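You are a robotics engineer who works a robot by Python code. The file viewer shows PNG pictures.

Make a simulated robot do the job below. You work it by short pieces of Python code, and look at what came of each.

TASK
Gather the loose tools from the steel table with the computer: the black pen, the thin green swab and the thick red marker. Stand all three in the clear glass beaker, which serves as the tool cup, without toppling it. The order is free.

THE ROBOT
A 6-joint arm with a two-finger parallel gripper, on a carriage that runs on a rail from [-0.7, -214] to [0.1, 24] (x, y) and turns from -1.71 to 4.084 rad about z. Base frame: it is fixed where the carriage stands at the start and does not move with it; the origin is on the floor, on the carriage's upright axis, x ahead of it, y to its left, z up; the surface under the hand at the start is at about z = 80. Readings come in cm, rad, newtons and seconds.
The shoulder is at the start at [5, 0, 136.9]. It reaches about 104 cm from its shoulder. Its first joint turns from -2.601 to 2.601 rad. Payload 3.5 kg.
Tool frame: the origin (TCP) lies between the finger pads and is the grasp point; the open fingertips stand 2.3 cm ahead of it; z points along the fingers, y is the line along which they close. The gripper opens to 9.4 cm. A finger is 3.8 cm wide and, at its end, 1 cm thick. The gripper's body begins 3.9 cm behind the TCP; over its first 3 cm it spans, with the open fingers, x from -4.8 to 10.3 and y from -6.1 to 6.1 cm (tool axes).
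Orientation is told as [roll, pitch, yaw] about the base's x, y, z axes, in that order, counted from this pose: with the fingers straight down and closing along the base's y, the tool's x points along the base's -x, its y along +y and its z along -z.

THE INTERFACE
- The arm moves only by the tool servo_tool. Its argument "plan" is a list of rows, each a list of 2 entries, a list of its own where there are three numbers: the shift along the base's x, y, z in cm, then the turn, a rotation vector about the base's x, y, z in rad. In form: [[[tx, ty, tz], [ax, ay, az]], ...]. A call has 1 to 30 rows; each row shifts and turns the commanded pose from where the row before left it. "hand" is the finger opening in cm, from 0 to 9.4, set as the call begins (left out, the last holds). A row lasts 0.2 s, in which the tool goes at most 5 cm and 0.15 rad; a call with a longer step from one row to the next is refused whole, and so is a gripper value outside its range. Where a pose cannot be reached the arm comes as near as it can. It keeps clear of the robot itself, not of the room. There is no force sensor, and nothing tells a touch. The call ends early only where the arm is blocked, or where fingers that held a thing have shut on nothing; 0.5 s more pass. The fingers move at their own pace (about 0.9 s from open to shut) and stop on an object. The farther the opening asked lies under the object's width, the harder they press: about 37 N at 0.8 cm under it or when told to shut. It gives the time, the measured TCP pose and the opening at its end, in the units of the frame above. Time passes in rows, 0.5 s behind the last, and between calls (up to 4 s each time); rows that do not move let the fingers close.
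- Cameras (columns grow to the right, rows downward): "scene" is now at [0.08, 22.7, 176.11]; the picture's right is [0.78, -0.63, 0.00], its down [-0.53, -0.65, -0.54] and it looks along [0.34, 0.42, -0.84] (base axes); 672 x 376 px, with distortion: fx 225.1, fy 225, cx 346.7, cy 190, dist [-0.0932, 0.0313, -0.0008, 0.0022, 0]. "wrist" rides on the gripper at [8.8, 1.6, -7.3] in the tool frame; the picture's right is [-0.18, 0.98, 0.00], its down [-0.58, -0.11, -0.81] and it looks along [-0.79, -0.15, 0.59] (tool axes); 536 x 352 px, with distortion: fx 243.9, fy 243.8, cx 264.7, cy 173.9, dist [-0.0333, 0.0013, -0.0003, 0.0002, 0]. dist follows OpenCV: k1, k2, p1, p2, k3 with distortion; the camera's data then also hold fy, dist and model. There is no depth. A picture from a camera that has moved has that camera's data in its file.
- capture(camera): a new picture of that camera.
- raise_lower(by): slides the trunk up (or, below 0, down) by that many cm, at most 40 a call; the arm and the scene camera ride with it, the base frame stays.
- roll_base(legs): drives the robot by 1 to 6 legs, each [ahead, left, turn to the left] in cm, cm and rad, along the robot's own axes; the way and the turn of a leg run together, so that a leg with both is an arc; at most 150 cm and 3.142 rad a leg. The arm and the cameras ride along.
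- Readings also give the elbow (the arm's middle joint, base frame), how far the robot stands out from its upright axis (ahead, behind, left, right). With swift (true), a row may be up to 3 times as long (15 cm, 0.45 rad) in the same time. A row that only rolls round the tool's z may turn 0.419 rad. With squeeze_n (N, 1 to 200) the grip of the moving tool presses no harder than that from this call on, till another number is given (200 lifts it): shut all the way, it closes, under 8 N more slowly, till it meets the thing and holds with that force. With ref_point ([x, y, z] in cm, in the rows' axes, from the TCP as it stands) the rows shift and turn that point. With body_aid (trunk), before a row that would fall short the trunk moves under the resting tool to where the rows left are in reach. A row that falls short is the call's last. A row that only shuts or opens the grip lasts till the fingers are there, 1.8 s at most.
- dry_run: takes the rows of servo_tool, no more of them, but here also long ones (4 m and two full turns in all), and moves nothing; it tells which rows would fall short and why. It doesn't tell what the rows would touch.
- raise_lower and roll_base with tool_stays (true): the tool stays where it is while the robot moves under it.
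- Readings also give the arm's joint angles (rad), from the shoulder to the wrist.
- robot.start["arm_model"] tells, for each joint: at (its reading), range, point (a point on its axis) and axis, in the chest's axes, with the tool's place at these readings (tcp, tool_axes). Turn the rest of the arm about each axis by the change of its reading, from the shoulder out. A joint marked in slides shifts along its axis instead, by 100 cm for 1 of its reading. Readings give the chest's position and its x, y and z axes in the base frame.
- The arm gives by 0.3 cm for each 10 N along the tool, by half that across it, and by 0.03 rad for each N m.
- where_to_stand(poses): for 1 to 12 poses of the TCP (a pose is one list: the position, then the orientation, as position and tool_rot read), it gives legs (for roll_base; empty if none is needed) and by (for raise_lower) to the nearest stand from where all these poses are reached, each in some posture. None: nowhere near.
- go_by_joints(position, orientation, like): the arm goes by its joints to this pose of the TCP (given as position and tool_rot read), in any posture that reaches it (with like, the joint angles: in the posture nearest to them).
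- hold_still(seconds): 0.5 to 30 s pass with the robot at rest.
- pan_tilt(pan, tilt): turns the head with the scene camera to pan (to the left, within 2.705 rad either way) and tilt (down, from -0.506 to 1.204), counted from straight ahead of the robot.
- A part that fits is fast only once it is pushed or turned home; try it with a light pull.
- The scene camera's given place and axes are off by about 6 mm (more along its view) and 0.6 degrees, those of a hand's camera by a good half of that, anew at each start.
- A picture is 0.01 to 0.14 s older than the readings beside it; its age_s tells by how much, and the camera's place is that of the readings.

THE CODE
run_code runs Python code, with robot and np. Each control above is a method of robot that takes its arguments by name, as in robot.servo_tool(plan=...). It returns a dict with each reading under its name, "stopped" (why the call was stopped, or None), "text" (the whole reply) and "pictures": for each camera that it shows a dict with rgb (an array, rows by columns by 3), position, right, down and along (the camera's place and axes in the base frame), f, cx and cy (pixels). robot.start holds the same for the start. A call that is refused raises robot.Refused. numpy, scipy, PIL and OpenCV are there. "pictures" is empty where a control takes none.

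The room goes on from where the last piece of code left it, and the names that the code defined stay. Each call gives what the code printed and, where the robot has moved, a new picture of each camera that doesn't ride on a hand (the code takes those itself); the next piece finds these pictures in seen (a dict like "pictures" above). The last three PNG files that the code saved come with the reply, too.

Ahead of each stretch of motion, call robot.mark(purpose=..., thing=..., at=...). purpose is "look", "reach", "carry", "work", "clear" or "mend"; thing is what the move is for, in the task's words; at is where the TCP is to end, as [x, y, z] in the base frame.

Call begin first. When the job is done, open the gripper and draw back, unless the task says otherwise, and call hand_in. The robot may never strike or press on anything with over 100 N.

Request:
begin()

```text
The code runs in /workdir/runs/start0.
clock: 0.0
position: [26.46, 40.32, 119.68]
tool_rot: [0.0, 0.0, 0.0]
grip_width: 9.38
joint angles: [-1.082, 0.0, 0.028, 0.028, 0.0, -1.571, 1.082]
elbow: [21.88, 31.41, 137.07]
trunk travel left (down, up): [-89.4, 7.6]
robot x, y, heading: [0.06, -0.03, -0.001]
stands out: [31.5, 28.7, 46.5, 235.1]
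chest position: [-0.04, 0.02, 136.82]
chest axes: [[1.0, 0.0, 0.0], [0.0, 1.0, 0.0], [0.0, 0.0, 1.0]]
head pan, tilt: [0.894, 0.997]
at 0 s; pictures: scene
```

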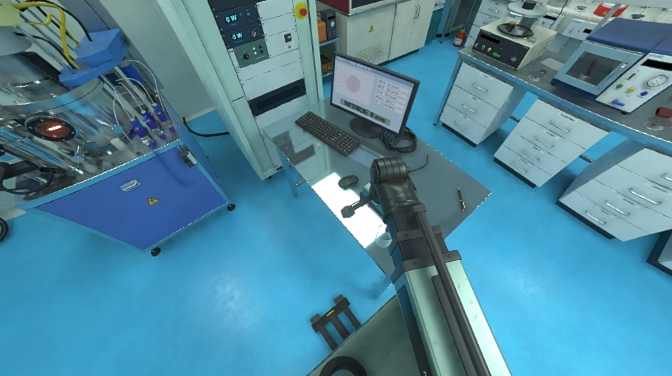

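```python
import cv2, json
from PIL import Image
print({k:v for k,v in robot.start.items() if k not in('pictures',)})
s=robot.capture(camera='scene'); w=robot.capture(camera='wrist')
for r in (s,w):
    for k,p in r['pictures'].items():
        print(k,{a:b for a,b in p.items() if a!='rgb'})
S0=s['pictures']['scene'];W0=w['pictures']['wrist']
def save(p,name,box=None,z=2):
    im=Image.fromarray(np.array(p['rgb'],dtype=np.uint8))
    if box: im=im.crop(box)
    im=im.resize((int(im.width*z),int(im.height*z)),Image.BICUBIC); im.save(name)
save(S0,'s.png',(250,60,520,300),5); save(W0,'w.png',z=2.5)
```

```text
{'stopped': None, 'text': 'clock: 0.0\nposition: [26.46, 40.32, 119.68]\ntool_rot: [0.0, 0.0, 0.0]\ngrip_width: 9.38\njoint angles: [-1.082, 0.0, 0.028, 0.028, 0.0, -1.571, 1.082]\nelbow: [21.88, 31.41, 137.07]\ntrunk travel left (down, up): [-89.4, 7.6]\nrobot x, y, heading: [0.06, -0.03, -0.001]\nstands out: [31.5, 28.7, 46.5, 235.1]\nchest position: [-0.04, 0.02, 136.82]\nchest axes: [[1.0, 0.0, 0.0], [0.0, 1.0, 0.0], [0.0, 0.0, 1.0]]\nhead pan, tilt: [0.894, 0.997]', 'clock': 0.0, 'position': [26.46, 40.32, 119.68], 'tool_rot': [0.0, 0.0, 0.0], 'grip_width': 9.38, 'joint angles': [-1.082, 0.0, 0.028, 0.028, 0.0, -1.571, 1.082], 'elbow': [21.88, 31.41, 137.07], 'trunk travel left (down, up)': [-89.4, 7.6], 'robot x, y, heading': [0.06, -0.03, -0.001], 'stands out': [31.5, 28.7, 46.5, 235.1], 'chest position': [-0.04, 0.02, 136.82], 'chest axes': [[1.0, 0.0, 0.0], [0.0, 1.0, 0.0], [0.0, 0.0, 1.0]], 'head pan, tilt': [0.894, 0.997], 'arm_model': {'at': [-1.0821, 0.0, 0.02862, 0.02862, 0.0, -1.5708, 1.0821], 'range': [[-2.56563, 2.56563], [0.0, 0.0], [0.0, 0.24435], [0.0, 0.24435], [-2.86234, 2.86234], [-2.00713, 2.00713], [-3.00197, 3.00197]], 'point': [[5.0, 0.0,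 -11.0], [5.0, 0.0, 0.0], [19.49, 27.25, 0.0], [21.77, 31.54, 0.0], [21.77, 31.54, 0.0], [26.46, 40.37, 0.0], [26.46, 40.37, -6.5]], 'axis': [[0.0, 0.0, -1.0], [0.0, 0.0, 0.0], [0.4694, 0.883, 0.0], [0.4694, 0.883, 0.0], [0.4694, 0.883, 0.0], [0.883, -0.4694, 0.0], [0.0, 0.0, -1.0]], 'slides': [False, False, True, True, False, False, False], 'tcp': [26.46, 40.37, -17.2], 'tool_axes': [[-1.0, -0.0001, 0.0], [0.0, 1.0, 0.0], [0.0, 0.0, -1.0]]}}
scene {'position': array([8.0000e-02, 2.2700e+01, 1.7611e+02]), 'right': array([ 0.7797, -0.6261,  0.    ]), 'down': array([-0.5254, -0.6543, -0.5439]), 'along': array([ 0.3406,  0.4241, -0.8391]), 'f': 225.1, 'cx': 346.7, 'cy': 190.0, 'fy': 225.0, 'dist': array([-0.0932,  0.0313, -0.0008,  0.0022,  0.    ]), 'model': 'radial', 'age_s': 0.019}
wrist {'position': array([ 17.79,  42.  , 126.92]), 'right': array([ 0.1845,  0.9828, -0.    ]), 'down': array([ 0.582 , -0.1092,  0.8058]), 'along': array([ 0.7919, -0.1488, -0.5921]), 'f': 243.9, 'cx': 264.7, 'cy': 173.9, 'fy': 243.8, 'dist': array([-0.0333,  0.0013, -0.0003,  0.0002,  0.    ]), 'model': 'radial', 'age_s': 0.041}
at 0 s; pictures: s.png, w.png
```

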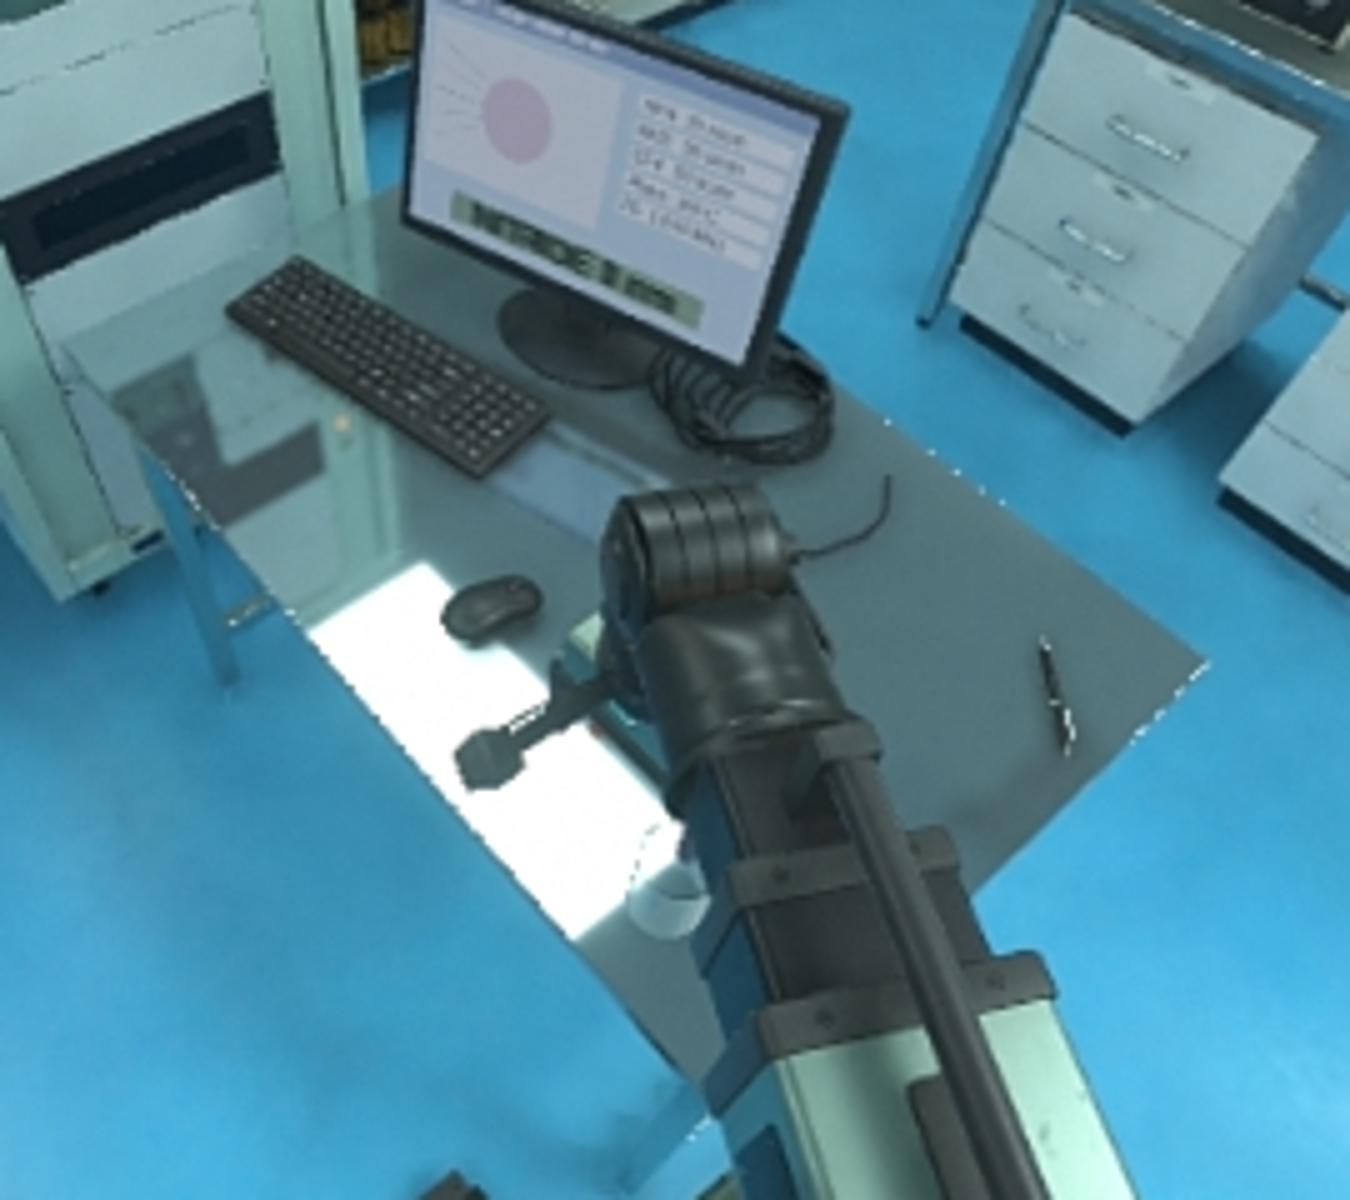

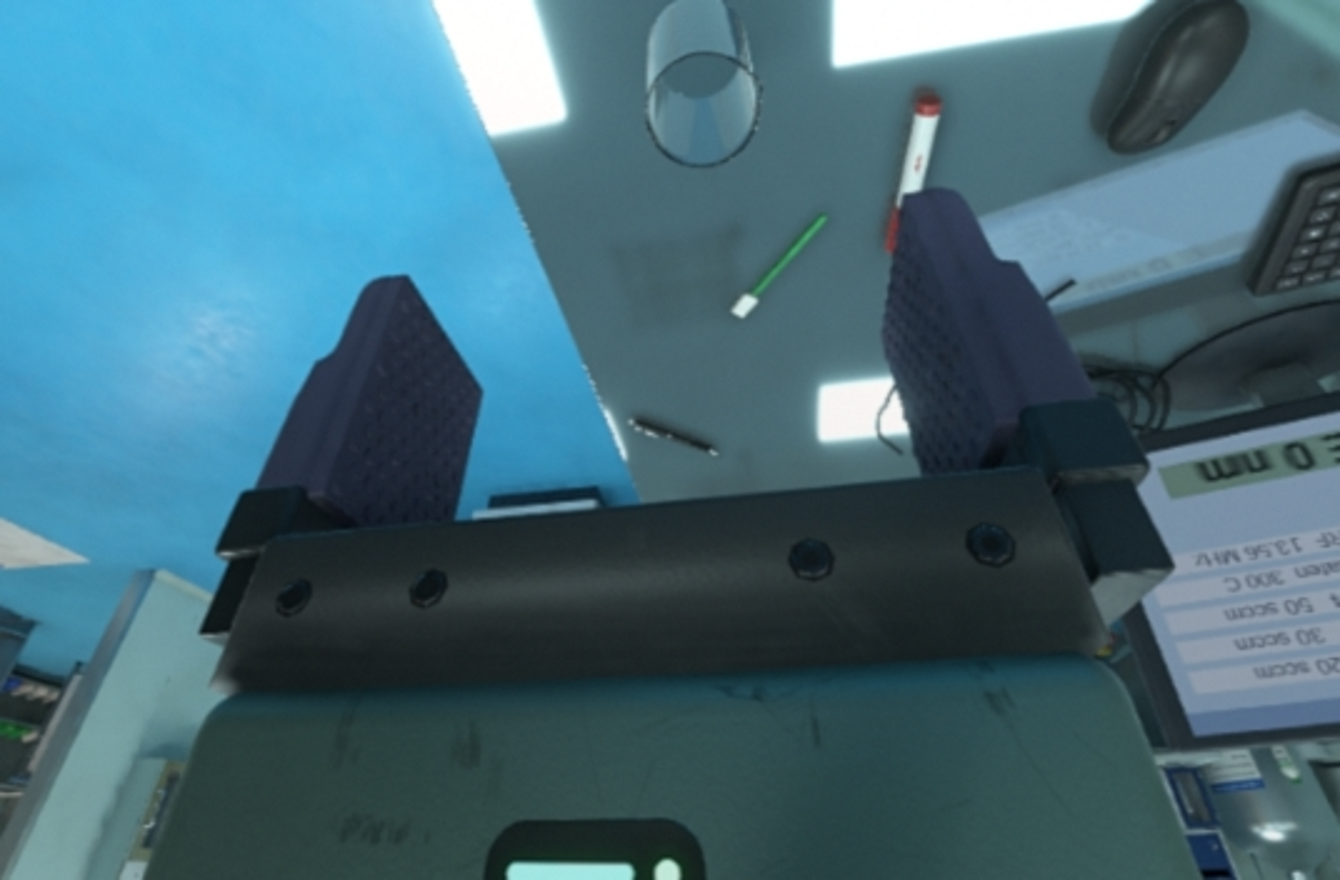

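```python
def ray(p,uv):
    K=np.array([[p['f'],0,p['cx']],[0,p['fy'],p['cy']],[0,0,1.]])
    n=cv2.undistortPointsIter(np.array([[uv]],dtype=np.float64),K,np.array(p['dist']),None,None,(3,100,1e-9))[0,0]
    d=n[0]*np.array(p['right'])+n[1]*np.array(p['down'])+np.array(p['along'])
    return np.array(p['position'],float),d/np.linalg.norm(d)
def onz(p,uv,z):
    o,d=ray(p,uv); return o+d*(z-o[2])/d[2]
def proj(p,X):
    X=np.atleast_2d(np.array(X,float))-p['position']
    c=np.stack([X@p['right'],X@p['down'],X@p['along']],1)
    K=np.array([[p['f'],0,p['cx']],[0,p['fy'],p['cy']],[0,0,1.]])
    return cv2.projectPoints(c,np.zeros(3),np.zeros(3),K,np.array(p['dist']))[0][:,0]
def tri(*obs):
    A=np.zeros((3,3));b=np.zeros(3);R=[ray(p,uv) for p,uv in obs]
    for o,d in R:
        M=np.eye(3)-np.outer(d,d);A+=M;b+=M@o
    X=np.linalg.solve(A,b)
    return X,[round(float(np.linalg.norm(np.cross(X-o,d))),2) for o,d in R]
np.set_printoptions(precision=2,suppress=True)
sc=lambda x,y:(250+x/5-.4,60+y/5-.4); wc=lambda x,y:(x/2.5-.3,y/2.5-.3)
print('pen tip',tri((S0,sc(1043,637)),(W0,wc(717,453))))
print('pen end',tri((S0,sc(1069,753)),(W0,wc(630,421))))
print('mouse',tri((S0,sc(492,608)),(W0,wc(1178,72))))
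print('cable end',tri((S0,sc(888,476)),(W0,wc(901,453))))
for n,uv in dict(sw0=(826,216),sw1=(737,315),m0=(929,95),m1=(893,252),bb=(697,45),p0=(717,453),p1=(630,421)).items(): print(n,onz(W0,wc(*uv),80.5))
for uv in [(1208,662),(60,345),(575,945),(975,890),(700,1090)]: print('table',onz(S0,sc(*uv),80))
save(W0,'w.png',(230,0,400,140),7)
for plan in ([[[0,0,-30],[0,0,0]]],[[[0,0,-5],[0,0,0]]],[[[30,0,0],[0,0,0]]],[[[0,0,0],[0,-1.5,0]]]):
    print(plan,robot.dry_run(plan=plan)['text'])
```

```text
pen tip (array([86.33, 36.48, 79.5 ]), [0.23, 0.23])
pen end (array([76.92, 26.44, 79.58]), [0.32, 0.32])
mouse (array([41.83, 73.61, 82.76]), [0.01, 0.01])
cable end (array([89.75, 61.06, 80.44]), [0.08, 0.08])
sw0 [50.91 50.19 80.5 ]
sw1 [60.97 41.57 80.5 ]
m0 [41.82 57.47 80.5 ]
m1 [55.84 56.35 80.5 ]
bb [35.46 41.1  80.5 ]
p0 [85.11 36.77 80.5 ]
p1 [76.13 26.92 80.5 ]
table [97.05 23.08 80.  ]
table [ 26.01 141.28  80.  ]
table [26.03 42.52 80.  ]
table [57.6  23.26 80.  ]
table [25.9 26.7 80. ]
[[[0, 0, -30], [0, 0, 0]]] would fall short: row 1 (row 1: the arm can't take that pose from this posture; short by 30.0 cm and 0.0 rad; the last pose is in reach with the trunk moved by -30.0 cm; with body_aid the robot looks for a place from which the rows are in reach)
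[[[0, 0, -5], [0, 0, 0]]] would fall short: row 1 (row 1: the arm can't take that pose from this posture; short by 5.0 cm and 0.0 rad; the last pose is in reach with the trunk moved by -5.0 cm; with body_aid the robot looks for a place from which the rows are in reach)
[[[30, 0, 0], [0, 0, 0]]] every row is in reach
[[[0, 0, 0], [0, -1.5, 0]]] would fall short: row 1 (row 1: the arm can't take that pose from this posture; short by 0.2 cm and 1.361 rad; no clear posture reaches the last pose from here; with body_aid the robot looks for a place from which the rows are in reach)
at 0 s; pictures: scene, w.png
```

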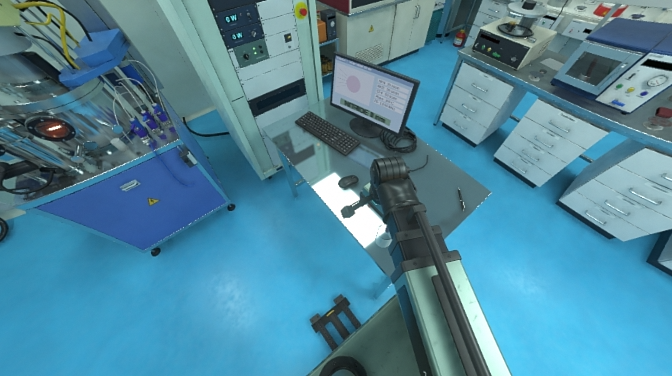

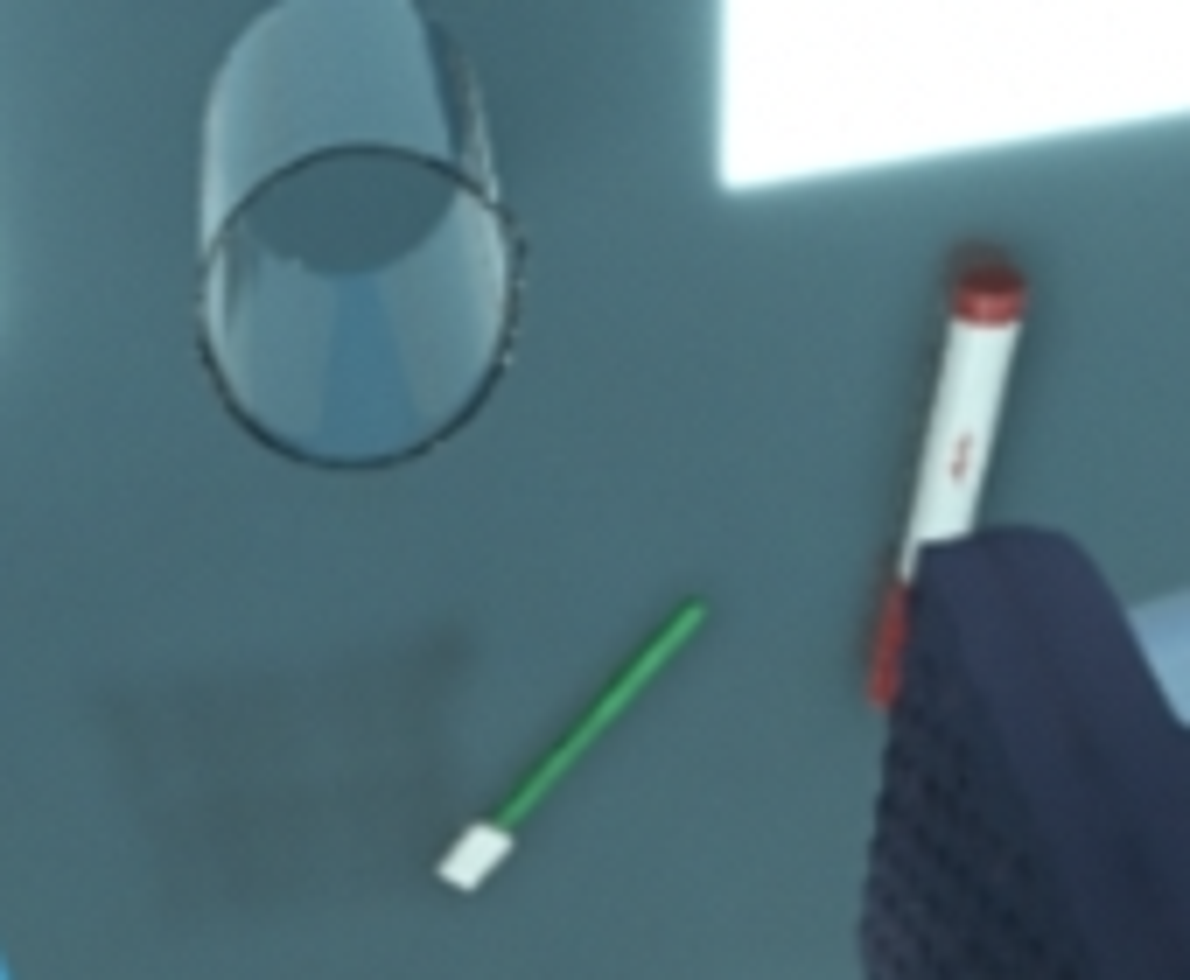

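```python
from scipy.optimize import least_squares
from scipy.spatial.transform import Rotation as Ro
z7=lambda x,y:(230+(x+.5)/7-.5,(y+.5)/7-.5)
rim=[z7(*p) for p in [(360,147),(290,163),(235,210),(202,300),(215,378),(270,442),(350,467),(430,447),(490,390),(518,300),(495,215),(440,167)]]
bot=[z7(*p) for p in [(255,230),(300,263),(350,273),(400,260),(445,212)]]
def circ(P):
    P=np.array(P)[:,:2];A=np.c_[2*P,np.ones(len(P))];s=np.linalg.lstsq(A,(P**2).sum(1),rcond=None)[0];return s[:2],np.sqrt(s[2]+s[0]**2+s[1]**2)
for z in (88,89,90,91,92): print(z,circ([onz(W0,uv,z) for uv in rim]))
print('bot',circ([onz(W0,uv,80.3) for uv in bot]))
a=np.array([.4694,.883,0]);n=np.array([-.883,.4694,0])
for h in (3,4,5,6,7):
    print(h,[np.array([(onz(S0,sc(*uv),136.85+h)-[5,0,0])@v for v in (a,n)]) for uv in [(765,1060),(1055,995),(740,905),(955,860)]])
save(S0,'s.png',(350,200,420,270),14)
save(W0,'w.png',(70,60,480,290),3.4)
```

```text
88 (array([36.58, 41.05]), np.float64(3.5700232634468403))
89 (array([36.1 , 41.07]), np.float64(3.4782960470168205))
90 (array([35.61, 41.1 ]), np.float64(3.3865688305868287))
91 (array([35.13, 41.12]), np.float64(3.2948416141573156))
92 (array([34.65, 41.15]), np.float64(3.2031143977271865))
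bot (array([36.2 , 41.14]), np.float64(2.927397420874076))
3 [array([24.12,  4.83]), array([24.14, -5.22]), array([29.21,  4.08]), array([29.29, -3.82])]
4 [array([23.94,  5.11]), array([23.96, -4.66]), array([28.9 ,  4.38]), array([28.97, -3.3 ])]
5 [array([23.76,  5.4 ]), array([23.78, -4.11]), array([28.58,  4.68]), array([28.65, -2.78])]
6 [array([23.59,  5.68]), array([23.61, -3.55]), array([28.26,  4.98]), array([28.33, -2.26])]
7 [array([23.41,  5.96]), array([23.43, -2.99]), array([27.95,  5.28]), array([28.01, -1.74])]
at 0 s; pictures: s.png, w.png
```

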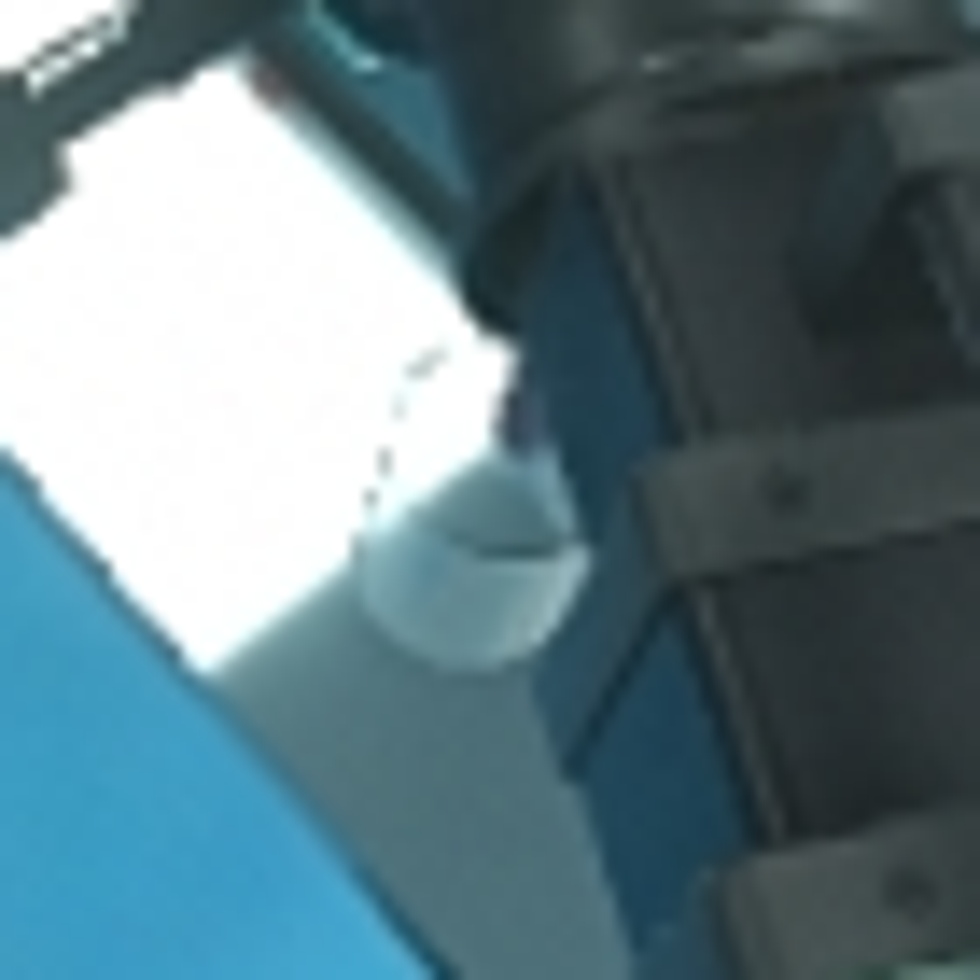

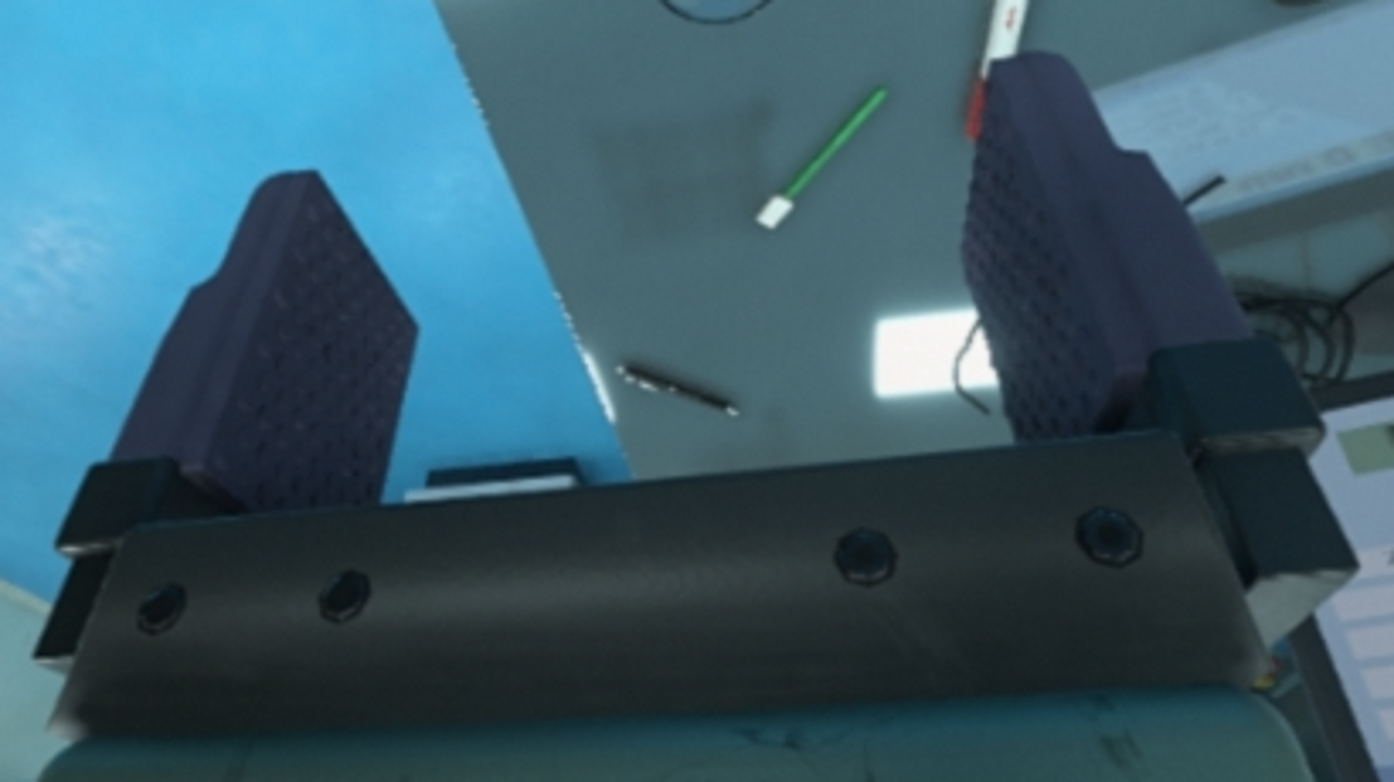

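```python
R0=np.diag([-1.,1,-1])
def Rt(rpy): return Ro.from_euler('xyz',rpy).as_matrix()@R0
def toolcam(p,r):
    R=Rt(r['tool_rot']);q=dict(p);q['position']=R.T@(p['position']-np.array(r['position']))
    for k in('right','down','along'):q[k]=R.T@p[k]
    return q
T0=toolcam(W0,w); print({k:T0[k] for k in('position','right','down','along')}, w['position'],w['tool_rot'])
f=lambda x,y:(70+(x+.5)/3.4-.5,60+(y+.5)/3.4-.5)
def onpl(p,uv,ax,v):
    o,d=ray(p,uv);return o+d*(v-o[ax])/d[ax]
for uv,y in [((317,171),-4.69),((419,326),-4.69),((203,470),-4.69),((381,503),-4.69),((991,61),4.69),((961,250),4.69),((1115,372),4.69),((1015,440),4.69)]:
    print(uv,onpl(T0,f(*uv),1,y),onpl(T0,f(*uv),2,2.3))
# kinematics: q=(bearing, radius, j5, j6, j7); returns TCP relative to shoulder height
def fk(q):
    b,r,j5,j6,j7=q
    R=Ro.from_rotvec([0,0,b]).as_matrix()@Ro.from_rotvec([j5,0,0]).as_matrix()@Ro.from_rotvec([0,-(j6+np.pi/2),0]).as_matrix()@Ro.from_rotvec([0,0,-j7]).as_matrix()@R0
    return np.array([5+r*np.cos(b),r*np.sin(b),0])+17.2*R[:,2],R
def getq(r):
    j=r['joint angles'];return np.array([-j[0],40+100*(j[2]+j[3]),j[4],j[5],j[6]])
print(fk(getq(w)))
def qdown(x,y,yaw):
    b=np.arctan2(y,x-5);return np.array([b,np.hypot(x-5,y),0,-np.pi/2,b-yaw])
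def rows(qs):
    out=[]
    for a,b in zip(qs[:-1],qs[1:]):
        (p,R),(p2,R2)=fk(a),fk(b);out.append([(p2-p).tolist(),Ro.from_matrix(R2@R.T).as_rotvec().tolist()])
    return out
def jpath(q0,q1,n):
    t=np.linspace(0,1,n+1);s=.5*t+.5*(3*t**2-2*t**3);return [q0+(q1-q0)*u for u in s]
qa=qdown(44.3,57.3,-0.08); qb=np.array([np.radians(33.7),48,np.radians(80),-np.pi/2,np.pi/2])
print(robot.dry_run(plan=rows(jpath(getq(w),qa,7))+rows(jpath(qa,qb,14)))['text'])
```

```text
Traceback (most recent call last):
  File "code4", line 7, in <module>
    T0=toolcam(W0,w); print({k:T0[k] for k in('position','right','down','along')}, w['position'],w['tool_rot'])
  File "code4", line 4, in toolcam
    R=Rt(r['tool_rot']);q=dict(p);q['position']=R.T@(p['position']-np.array(r['position']))
         ~^^^^^^^^^^^^
KeyError: 'tool_rot'
at 0 s; pictures: none, as the robot has not moved
```

```python
last=robot.start
T0=toolcam(W0,last); print({k:T0[k] for k in('position','right','down','along')})
f=lambda x,y:(70+(x+.5)/3.4-.5,60+(y+.5)/3.4-.5)
def onpl(p,uv,ax,v):
    o,d=ray(p,uv);return o+d*(v-o[ax])/d[ax]
for uv,y in [((317,171),-4.69),((419,326),-4.69),((203,470),-4.69),((381,503),-4.69),((991,61),4.69),((961,250),4.69),((1115,372),4.69),((1015,440),4.69)]:
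    print(uv,onpl(T0,f(*uv),1,y),onpl(T0,f(*uv),2,2.3))
def fk(q):
    b,r,j5,j6,j7=q
    R=Ro.from_rotvec([0,0,b]).as_matrix()@Ro.from_rotvec([j5,0,0]).as_matrix()@Ro.from_rotvec([0,-(j6+np.pi/2),0]).as_matrix()@Ro.from_rotvec([0,0,-j7]).as_matrix()@R0
    return np.array([5+r*np.cos(b),r*np.sin(b),0])+17.2*R[:,2],R
def getq(r):
    j=r['joint angles'];return np.array([-j[0],40+100*(j[2]+j[3]),j[4],j[5],j[6]])
print(fk(getq(last)))
def qdown(x,y,yaw):
    b=np.arctan2(y,x-5);return np.array([b,np.hypot(x-5,y),0,-np.pi/2,b-yaw])
def rows(qs):
    out=[]
    for a,b in zip(qs[:-1],qs[1:]):
        (p,R),(p2,R2)=fk(a),fk(b);out.append([(p2-p).tolist(),Ro.from_matrix(R2@R.T).as_rotvec().tolist()])
    return out
def jpath(q0,q1,n):
    t=np.linspace(0,1,n+1);s=.5*t+.5*(3*t**2-2*t**3);return [q0+(q1-q0)*u for u in s]
qa=qdown(44.3,57.3,-0.08); qb=np.array([np.radians(33.7),48,np.radians(80),-np.pi/2,np.pi/2])
print(fk(qb))
print(robot.dry_run(plan=rows(jpath(getq(last),qa,7))+rows(jpath(qa,qb,14)))['text'])
p,R=fk(qb)
print(robot.where_to_stand(poses=[[p[0],p[1],91.5]+Ro.from_matrix(R@R0).as_euler('xyz').tolist(),[44.3,57.3,82.4,0,0,-.08],[78,28,82.4,0,0,.8],[52,49,82.4,0,0,-.7]])['text'])
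```

```text
{'position': array([ 8.67,  1.68, -7.24]), 'right': array([-0.18,  0.98,  0.  ]), 'down': array([-0.58, -0.11, -0.81]), 'along': array([-0.79, -0.15,  0.59])}
(317, 171) [ 1.98 -4.69  2.37] [ 2.03 -4.64  2.3 ]
(419, 326) [-1.58 -4.69  2.41] [-1.46 -4.61  2.3 ]
(203, 470) [ 1.99 -4.69 -2.66] [ -5.24 -11.57   2.3 ]
(381, 503) [-1.64 -4.69 -1.12] [-7.42 -8.25  2.3 ]
(991, 61) [2.03 4.69 2.34] [2.06 4.68 2.3 ]
(961, 250) [-1.54  4.69  2.52] [-1.31  4.62  2.3 ]
(1115, 372) [ 1.93  4.69 -2.59] [-5.16  7.86  2.3 ]
(1015, 440) [-1.68  4.69 -1.06] [-7.31  6.33  2.3 ]
(array([ 26.41,  40.26, -17.2 ]), array([[-1., -0., -0.],
       [ 0.,  1., -0.],
       [ 0., -0., -1.]]))
(array([35.54, 40.72, -2.99]), array([[-0.1 ,  0.83, -0.55],
       [ 0.14,  0.55,  0.82],
       [ 0.98,  0.  , -0.17]]))
every row is in reach
legs: None
by: None
at 0 s; pictures: scene
```

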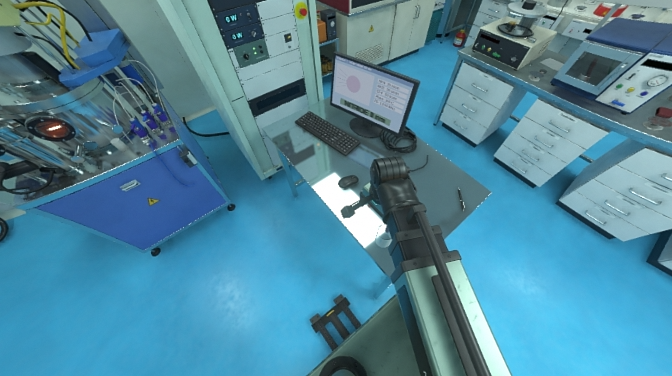

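```python
LOG=[(S0,W0,last)]
def snap():
    S=robot.capture(camera='scene')['pictures']['scene'];W=robot.capture(camera='wrist')['pictures']['wrist'];LOG.append((S,W,last));return S,W
def show(r): print({k:r.get(k) for k in('stopped','clock','position','tool_rot','grip_width','joint angles','chest position')})
def go(qs,**kw):
    global last
    last=robot.servo_tool(plan=rows(qs),**kw);show(last);return last
def lift(by):
    global last
    last=robot.raise_lower(by=by);show(last);return last
robot.mark(purpose='reach',thing='thick red marker',at=[43.9,57.3,82.6])
qa=qdown(43.9,57.3,-0.05)
go(jpath(getq(last),qa,7),hand=5.0)
S1,W1=snap()
lift(-27)
S2,W2=snap()
save(W1,'w1.png',z=2.5);save(W2,'w2.png',z=2.5)
```

```text
{'stopped': None, 'clock': 1.9, 'position': [43.95, 57.36, 119.69], 'tool_rot': [-0.003, 0.007, -0.049], 'grip_width': 5.01, 'joint angles': [-0.972, 0.0, 0.147, 0.147, 0.003, -1.576, 1.021], 'chest position': [-0.07, 0.01, 136.82]}
{'stopped': None, 'clock': 5.5, 'position': [44.02, 57.39, 92.68], 'tool_rot': [-0.002, 0.005, -0.049], 'grip_width': 5.01, 'joint angles': [-0.972, 0.0, 0.147, 0.147, 0.003, -1.574, 1.021], 'chest position': [-0.07, -0.08, 109.82]}
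at 5 s; pictures: scene, w1.png, w2.png
```

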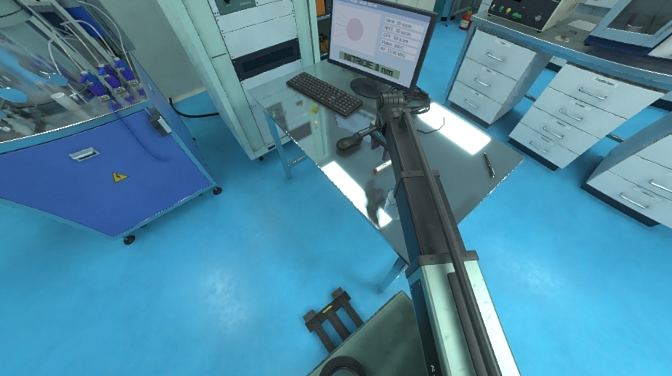

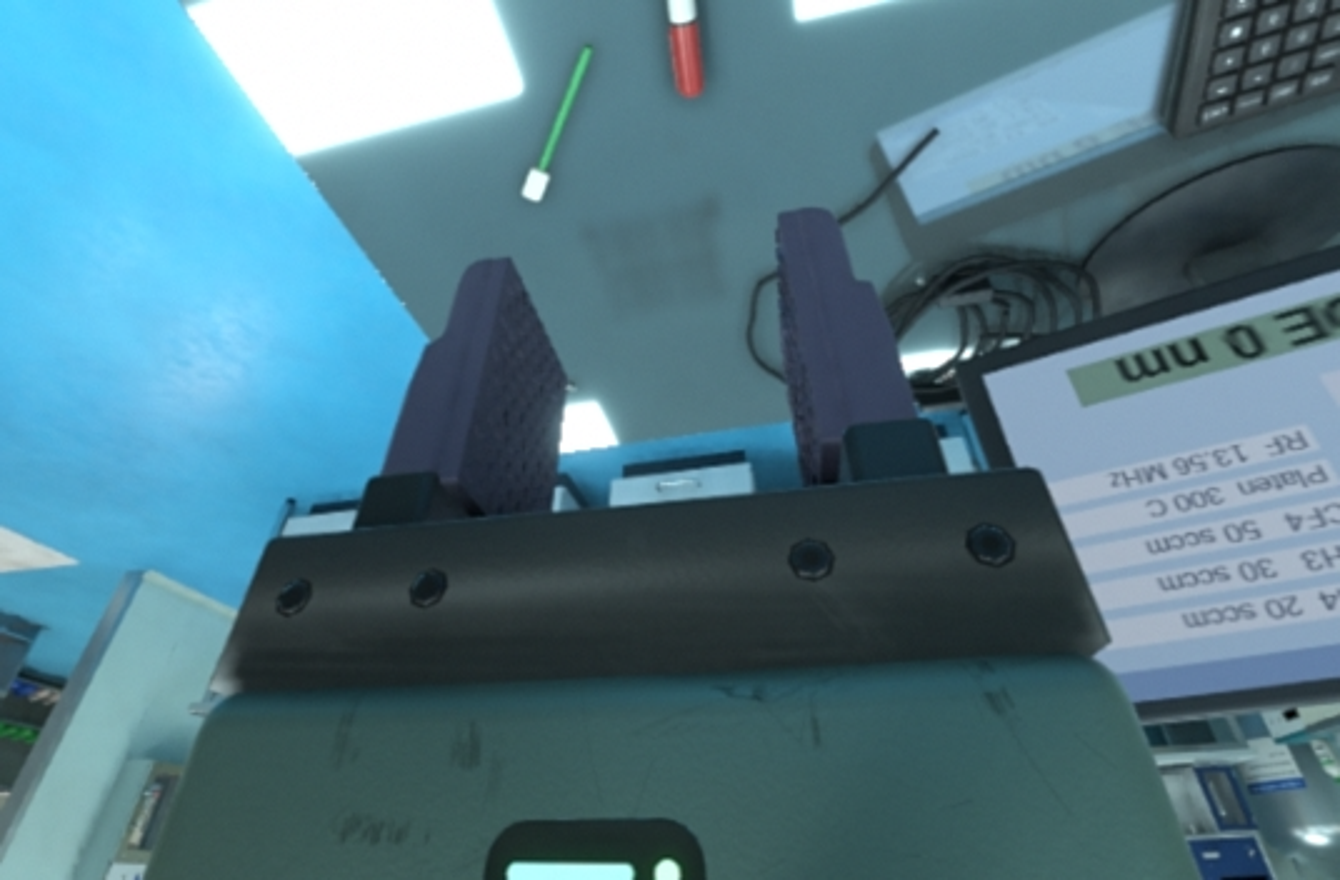

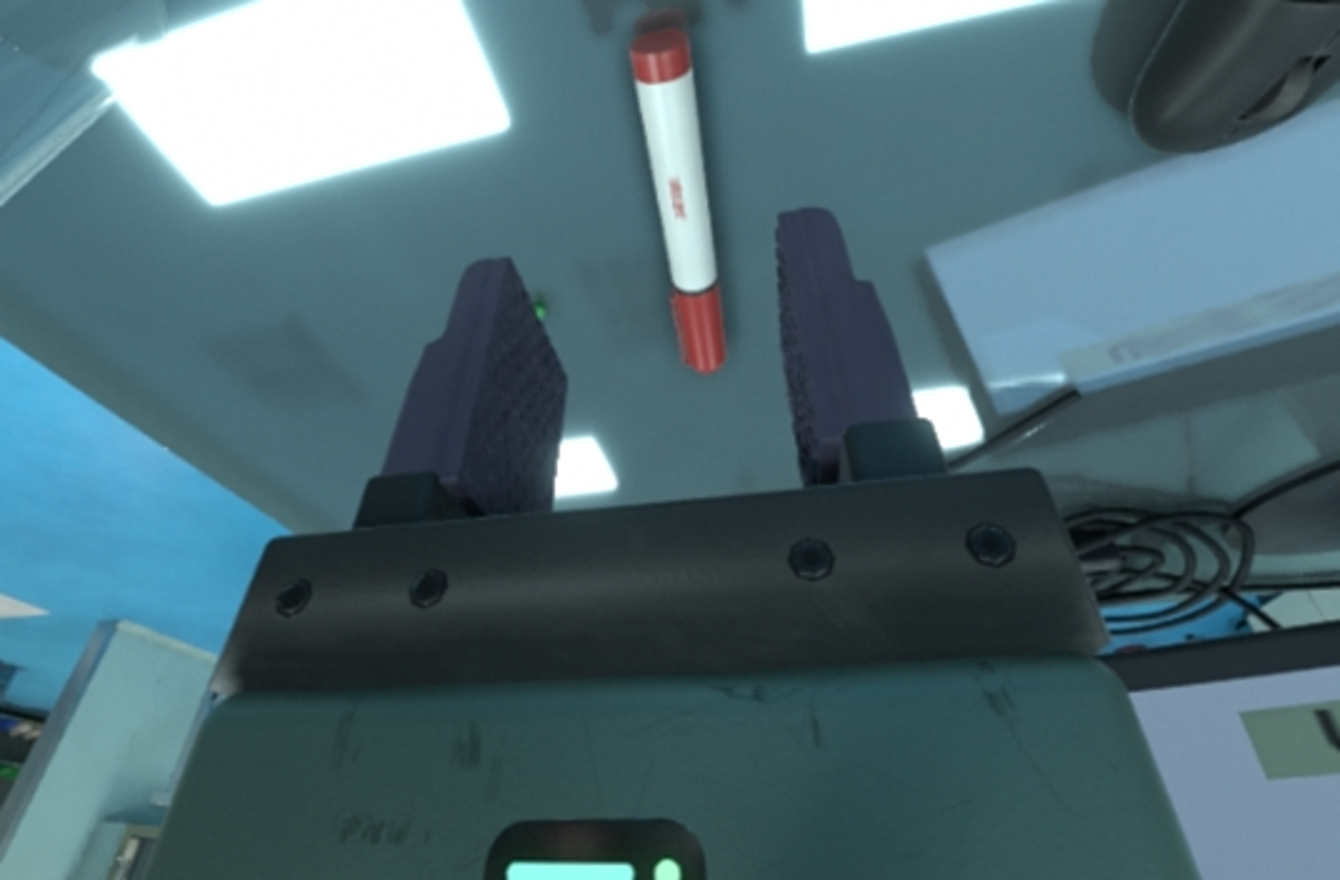

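```python
print('swab end',tri((W0,wc(826,216)),(W1,wc(589,46)),(W2,wc(541,303))))
print('swab head',tri((W0,z7(475,856)),(W1,wc(535,185))))
print('cap end',tri((W1,wc(692,96)),(W2,wc(707,371))))
print('cap top edge',tri((W1,wc(683,23)),(W2,wc(695,292))))
print('butt top edge',tri((W0,z7(985,325)),(W2,wc(664,82))))
print('butt centre',tri((W0,z7(990,280)),(W2,wc(659,42))))
print('label',tri((W0,z7(961,458)),(W2,wc(678,199))))
print('cable end',tri((W0,wc(1074,281)),(W1,wc(937,130)),(W2,wc(1077,392))))
for z in (80.5,81):
  print(z)
  for uv in [(636,82),(692,72),(672,282),(717,278),(659,42),(706,362)]: print(uv,onz(W2,wc(*uv),z))
save(W2,'w2.png',(220,0,330,160),7);save(S2,'s.png',(320,80,530,280),6)
```

```text
swab end (array([51.43, 50.28, 79.78]), [0.04, 0.05, 0.05])
swab head (array([60.61, 42.38, 79.7 ]), [0.06, 0.06])
cap end (array([56.  , 56.7 , 80.95]), [0.02, 0.02])
cap top edge (array([51.08, 57.06, 81.24]), [0.01, 0.01])
butt top edge (array([43.52, 57.57, 80.31]), [0.02, 0.02])
butt centre (array([42.52, 57.66, 79.9 ]), [0.04, 0.04])
label (array([47.01, 57.23, 81.03]), [0.08, 0.08])
cable end (array([63.47, 74.95, 79.47]), [0.08, 0.02, 0.06])
80.5
(636, 82) [43.26 56.76 80.5 ]
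(692, 72) [43.37 58.47 80.5 ]
(672, 282) [50.98 56.15 80.5 ]
(717, 278) [51.2  57.94 80.5 ]
(659, 42) [42.35 57.7  80.5 ]
(706, 362) [55.88 56.67 80.5 ]
81
(636, 82) [43.06 56.83 81.  ]
(692, 72) [43.17 58.49 81.  ]
(672, 282) [50.58 56.23 81.  ]
(717, 278) [50.79 57.98 81.  ]
(659, 42) [42.17 57.74 81.  ]
(706, 362) [55.35 56.74 81.  ]
at 5 s; pictures: w2.png, s.png
```

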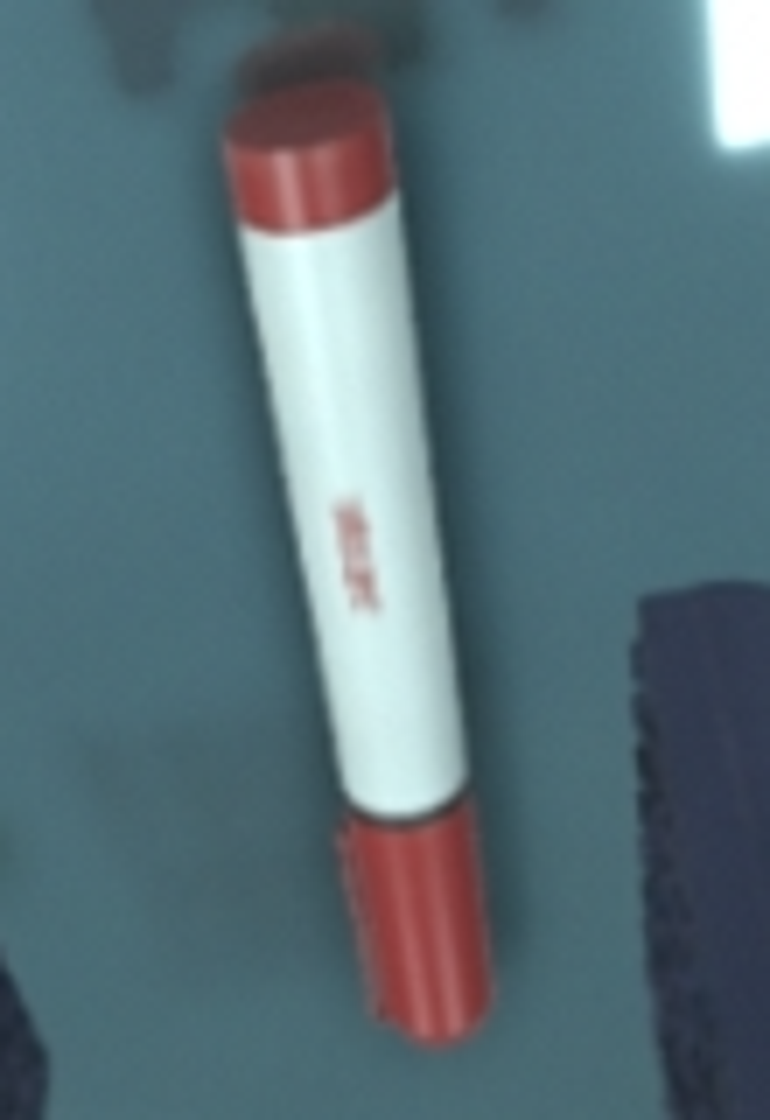

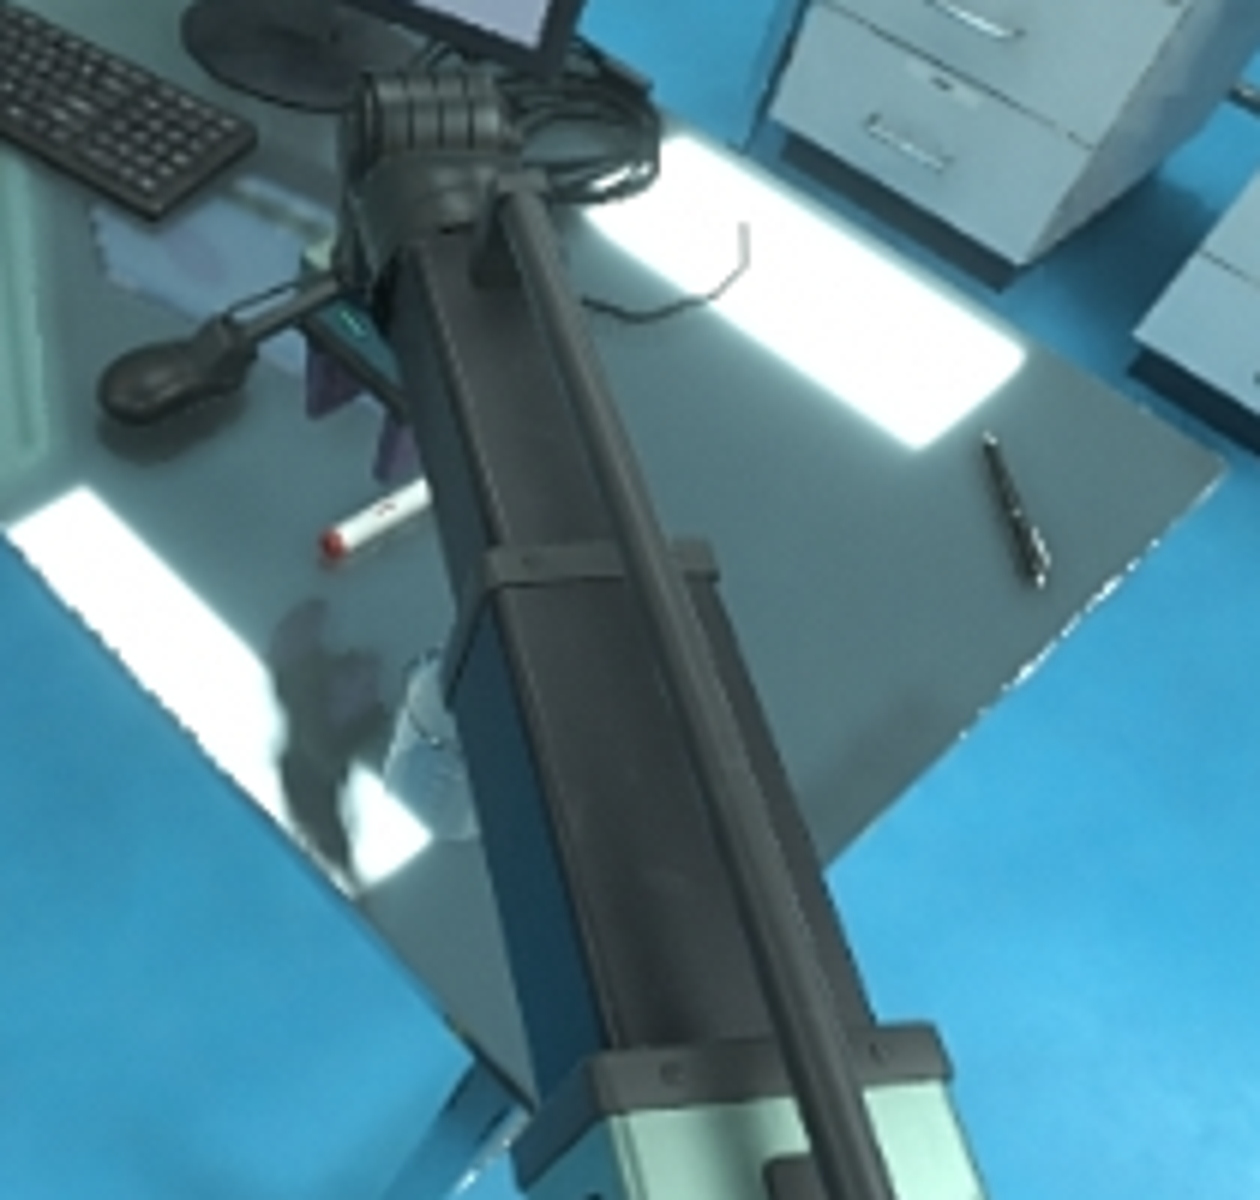

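```python
lift(82.3-last['position'][2])
S3,W3=snap();save(W3,'w3.png',(130,0,410,230),5)
```

```text
{'stopped': None, 'clock': 7.1, 'position': [43.94, 57.34, 82.34], 'tool_rot': [0.0, 0.0, -0.048], 'grip_width': 4.96, 'joint angles': [-0.974, 0.0, 0.147, 0.147, 0.0, -1.571, 1.023], 'chest position': [0.05, -0.03, 99.62]}
at 7 s; pictures: scene, w3.png
```

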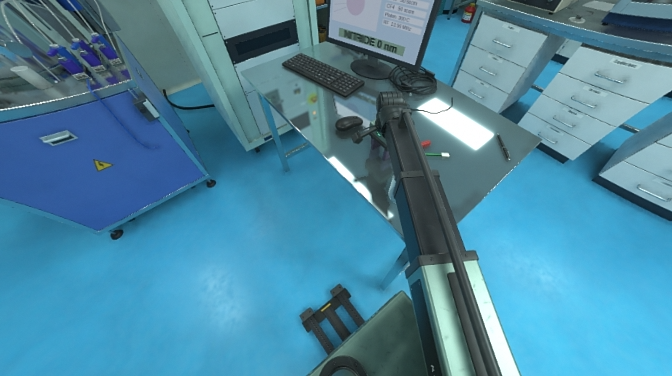

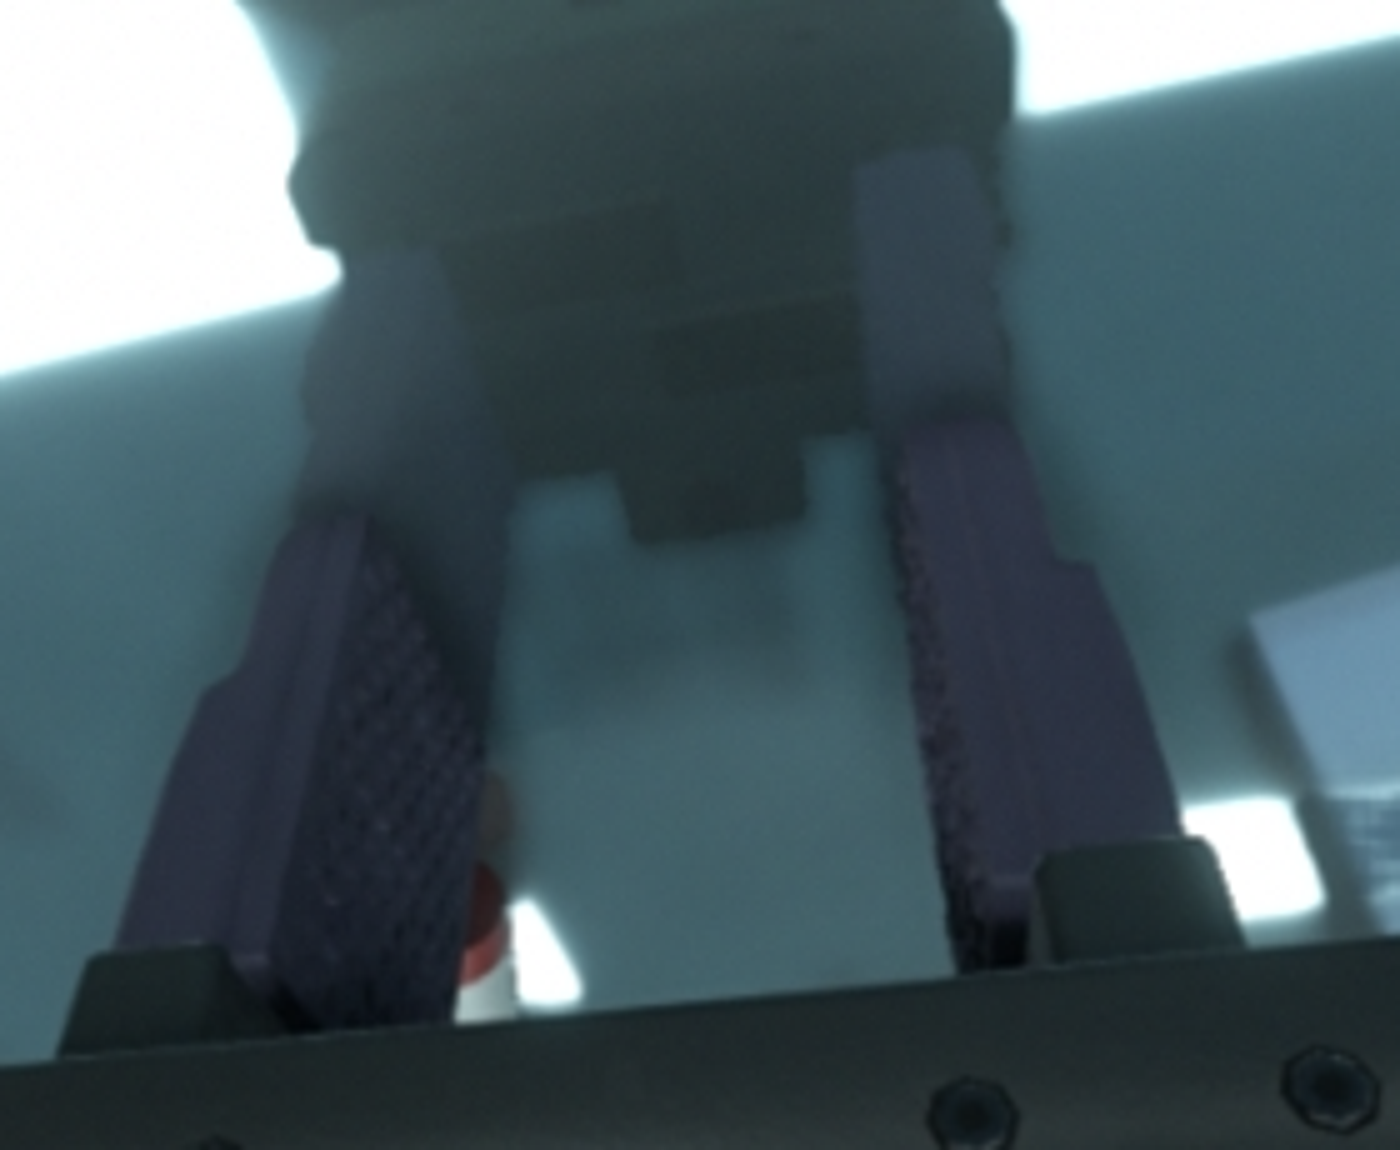

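```python
print(last['text'])
print(proj(W3,[[42.4,57.68,80.3],[56.3,56.65,80.3]]),proj(S3,[[42.4,57.68,80.3],[56.3,56.65,80.3],[36.3,41.1,79.5],[36.3,41.1,89],[51.4,50.3,79.8],[60.6,42.4,79.8]]))
print(proj(S2,[[42.4,57.68,80.3],[56.3,56.65,80.3],[36.3,41.1,79.5],[36.3,41.1,89]]))
S4,W4=snap()
print({k:v for k,v in W4.items() if k!='rgb'},{k:v for k,v in S4.items() if k!='rgb'})
save(W4,'w.png',z=2.5);save(S4,'s.png',(320,80,530,280),6)
```

```text
clock: 7.1
position: [43.94, 57.34, 82.34]
tool_rot: [0.0, 0.0, -0.048]
grip_width: 4.96
joint angles: [-0.974, 0.0, 0.147, 0.147, 0.0, -1.571, 1.023]
elbow: [38.35, 49.19, 99.38]
trunk travel left (down, up): [-52.0, 45.0]
robot x, y, heading: [0.06, -0.03, -0.001]
stands out: [49.1, 28.7, 62.5, 235.1]
chest position: [0.05, -0.03, 99.62]
chest axes: [[1.0, 0.0, 0.0002], [0.0, 1.0, 0.0003], [-0.0002, -0.0003, 1.0]]
head pan, tilt: [0.894, 0.997]
[[261.57 102.77]
 [287.01 226.11]] [[378.52 151.78]
 [407.67 136.13]
 [400.39 193.63]
 [407.21 175.41]
 [411.27 153.17]
 [445.13 154.32]]
[[375.37 170.18]
 [402.04 154.97]
 [394.43 209.42]
 [399.81 195.21]]
{'position': array([35.44, 59.5 , 89.68]), 'right': array([ 0.23,  0.97, -0.  ]), 'down': array([ 0.58, -0.13,  0.81]), 'along': array([ 0.78, -0.19, -0.59]), 'f': 243.9, 'cx': 264.7, 'cy': 173.9, 'fy': 243.8, 'dist': array([-0.03,  0.  , -0.  ,  0.  ,  0.  ]), 'model': 'radial', 'age_s': 0.016} {'position': array([  0.05,  22.67, 138.73]), 'right': array([ 0.78, -0.63,  0.  ]), 'down': array([-0.53, -0.65, -0.54]), 'along': array([ 0.34,  0.42, -0.84]), 'f': 225.1, 'cx': 346.7, 'cy': 190.0, 'fy': 225.0, 'dist': array([-0.09,  0.03, -0.  ,  0.  ,  0.  ]), 'model': 'radial', 'age_s': 0.027}
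at 7 s; pictures: w.png, s.png
```

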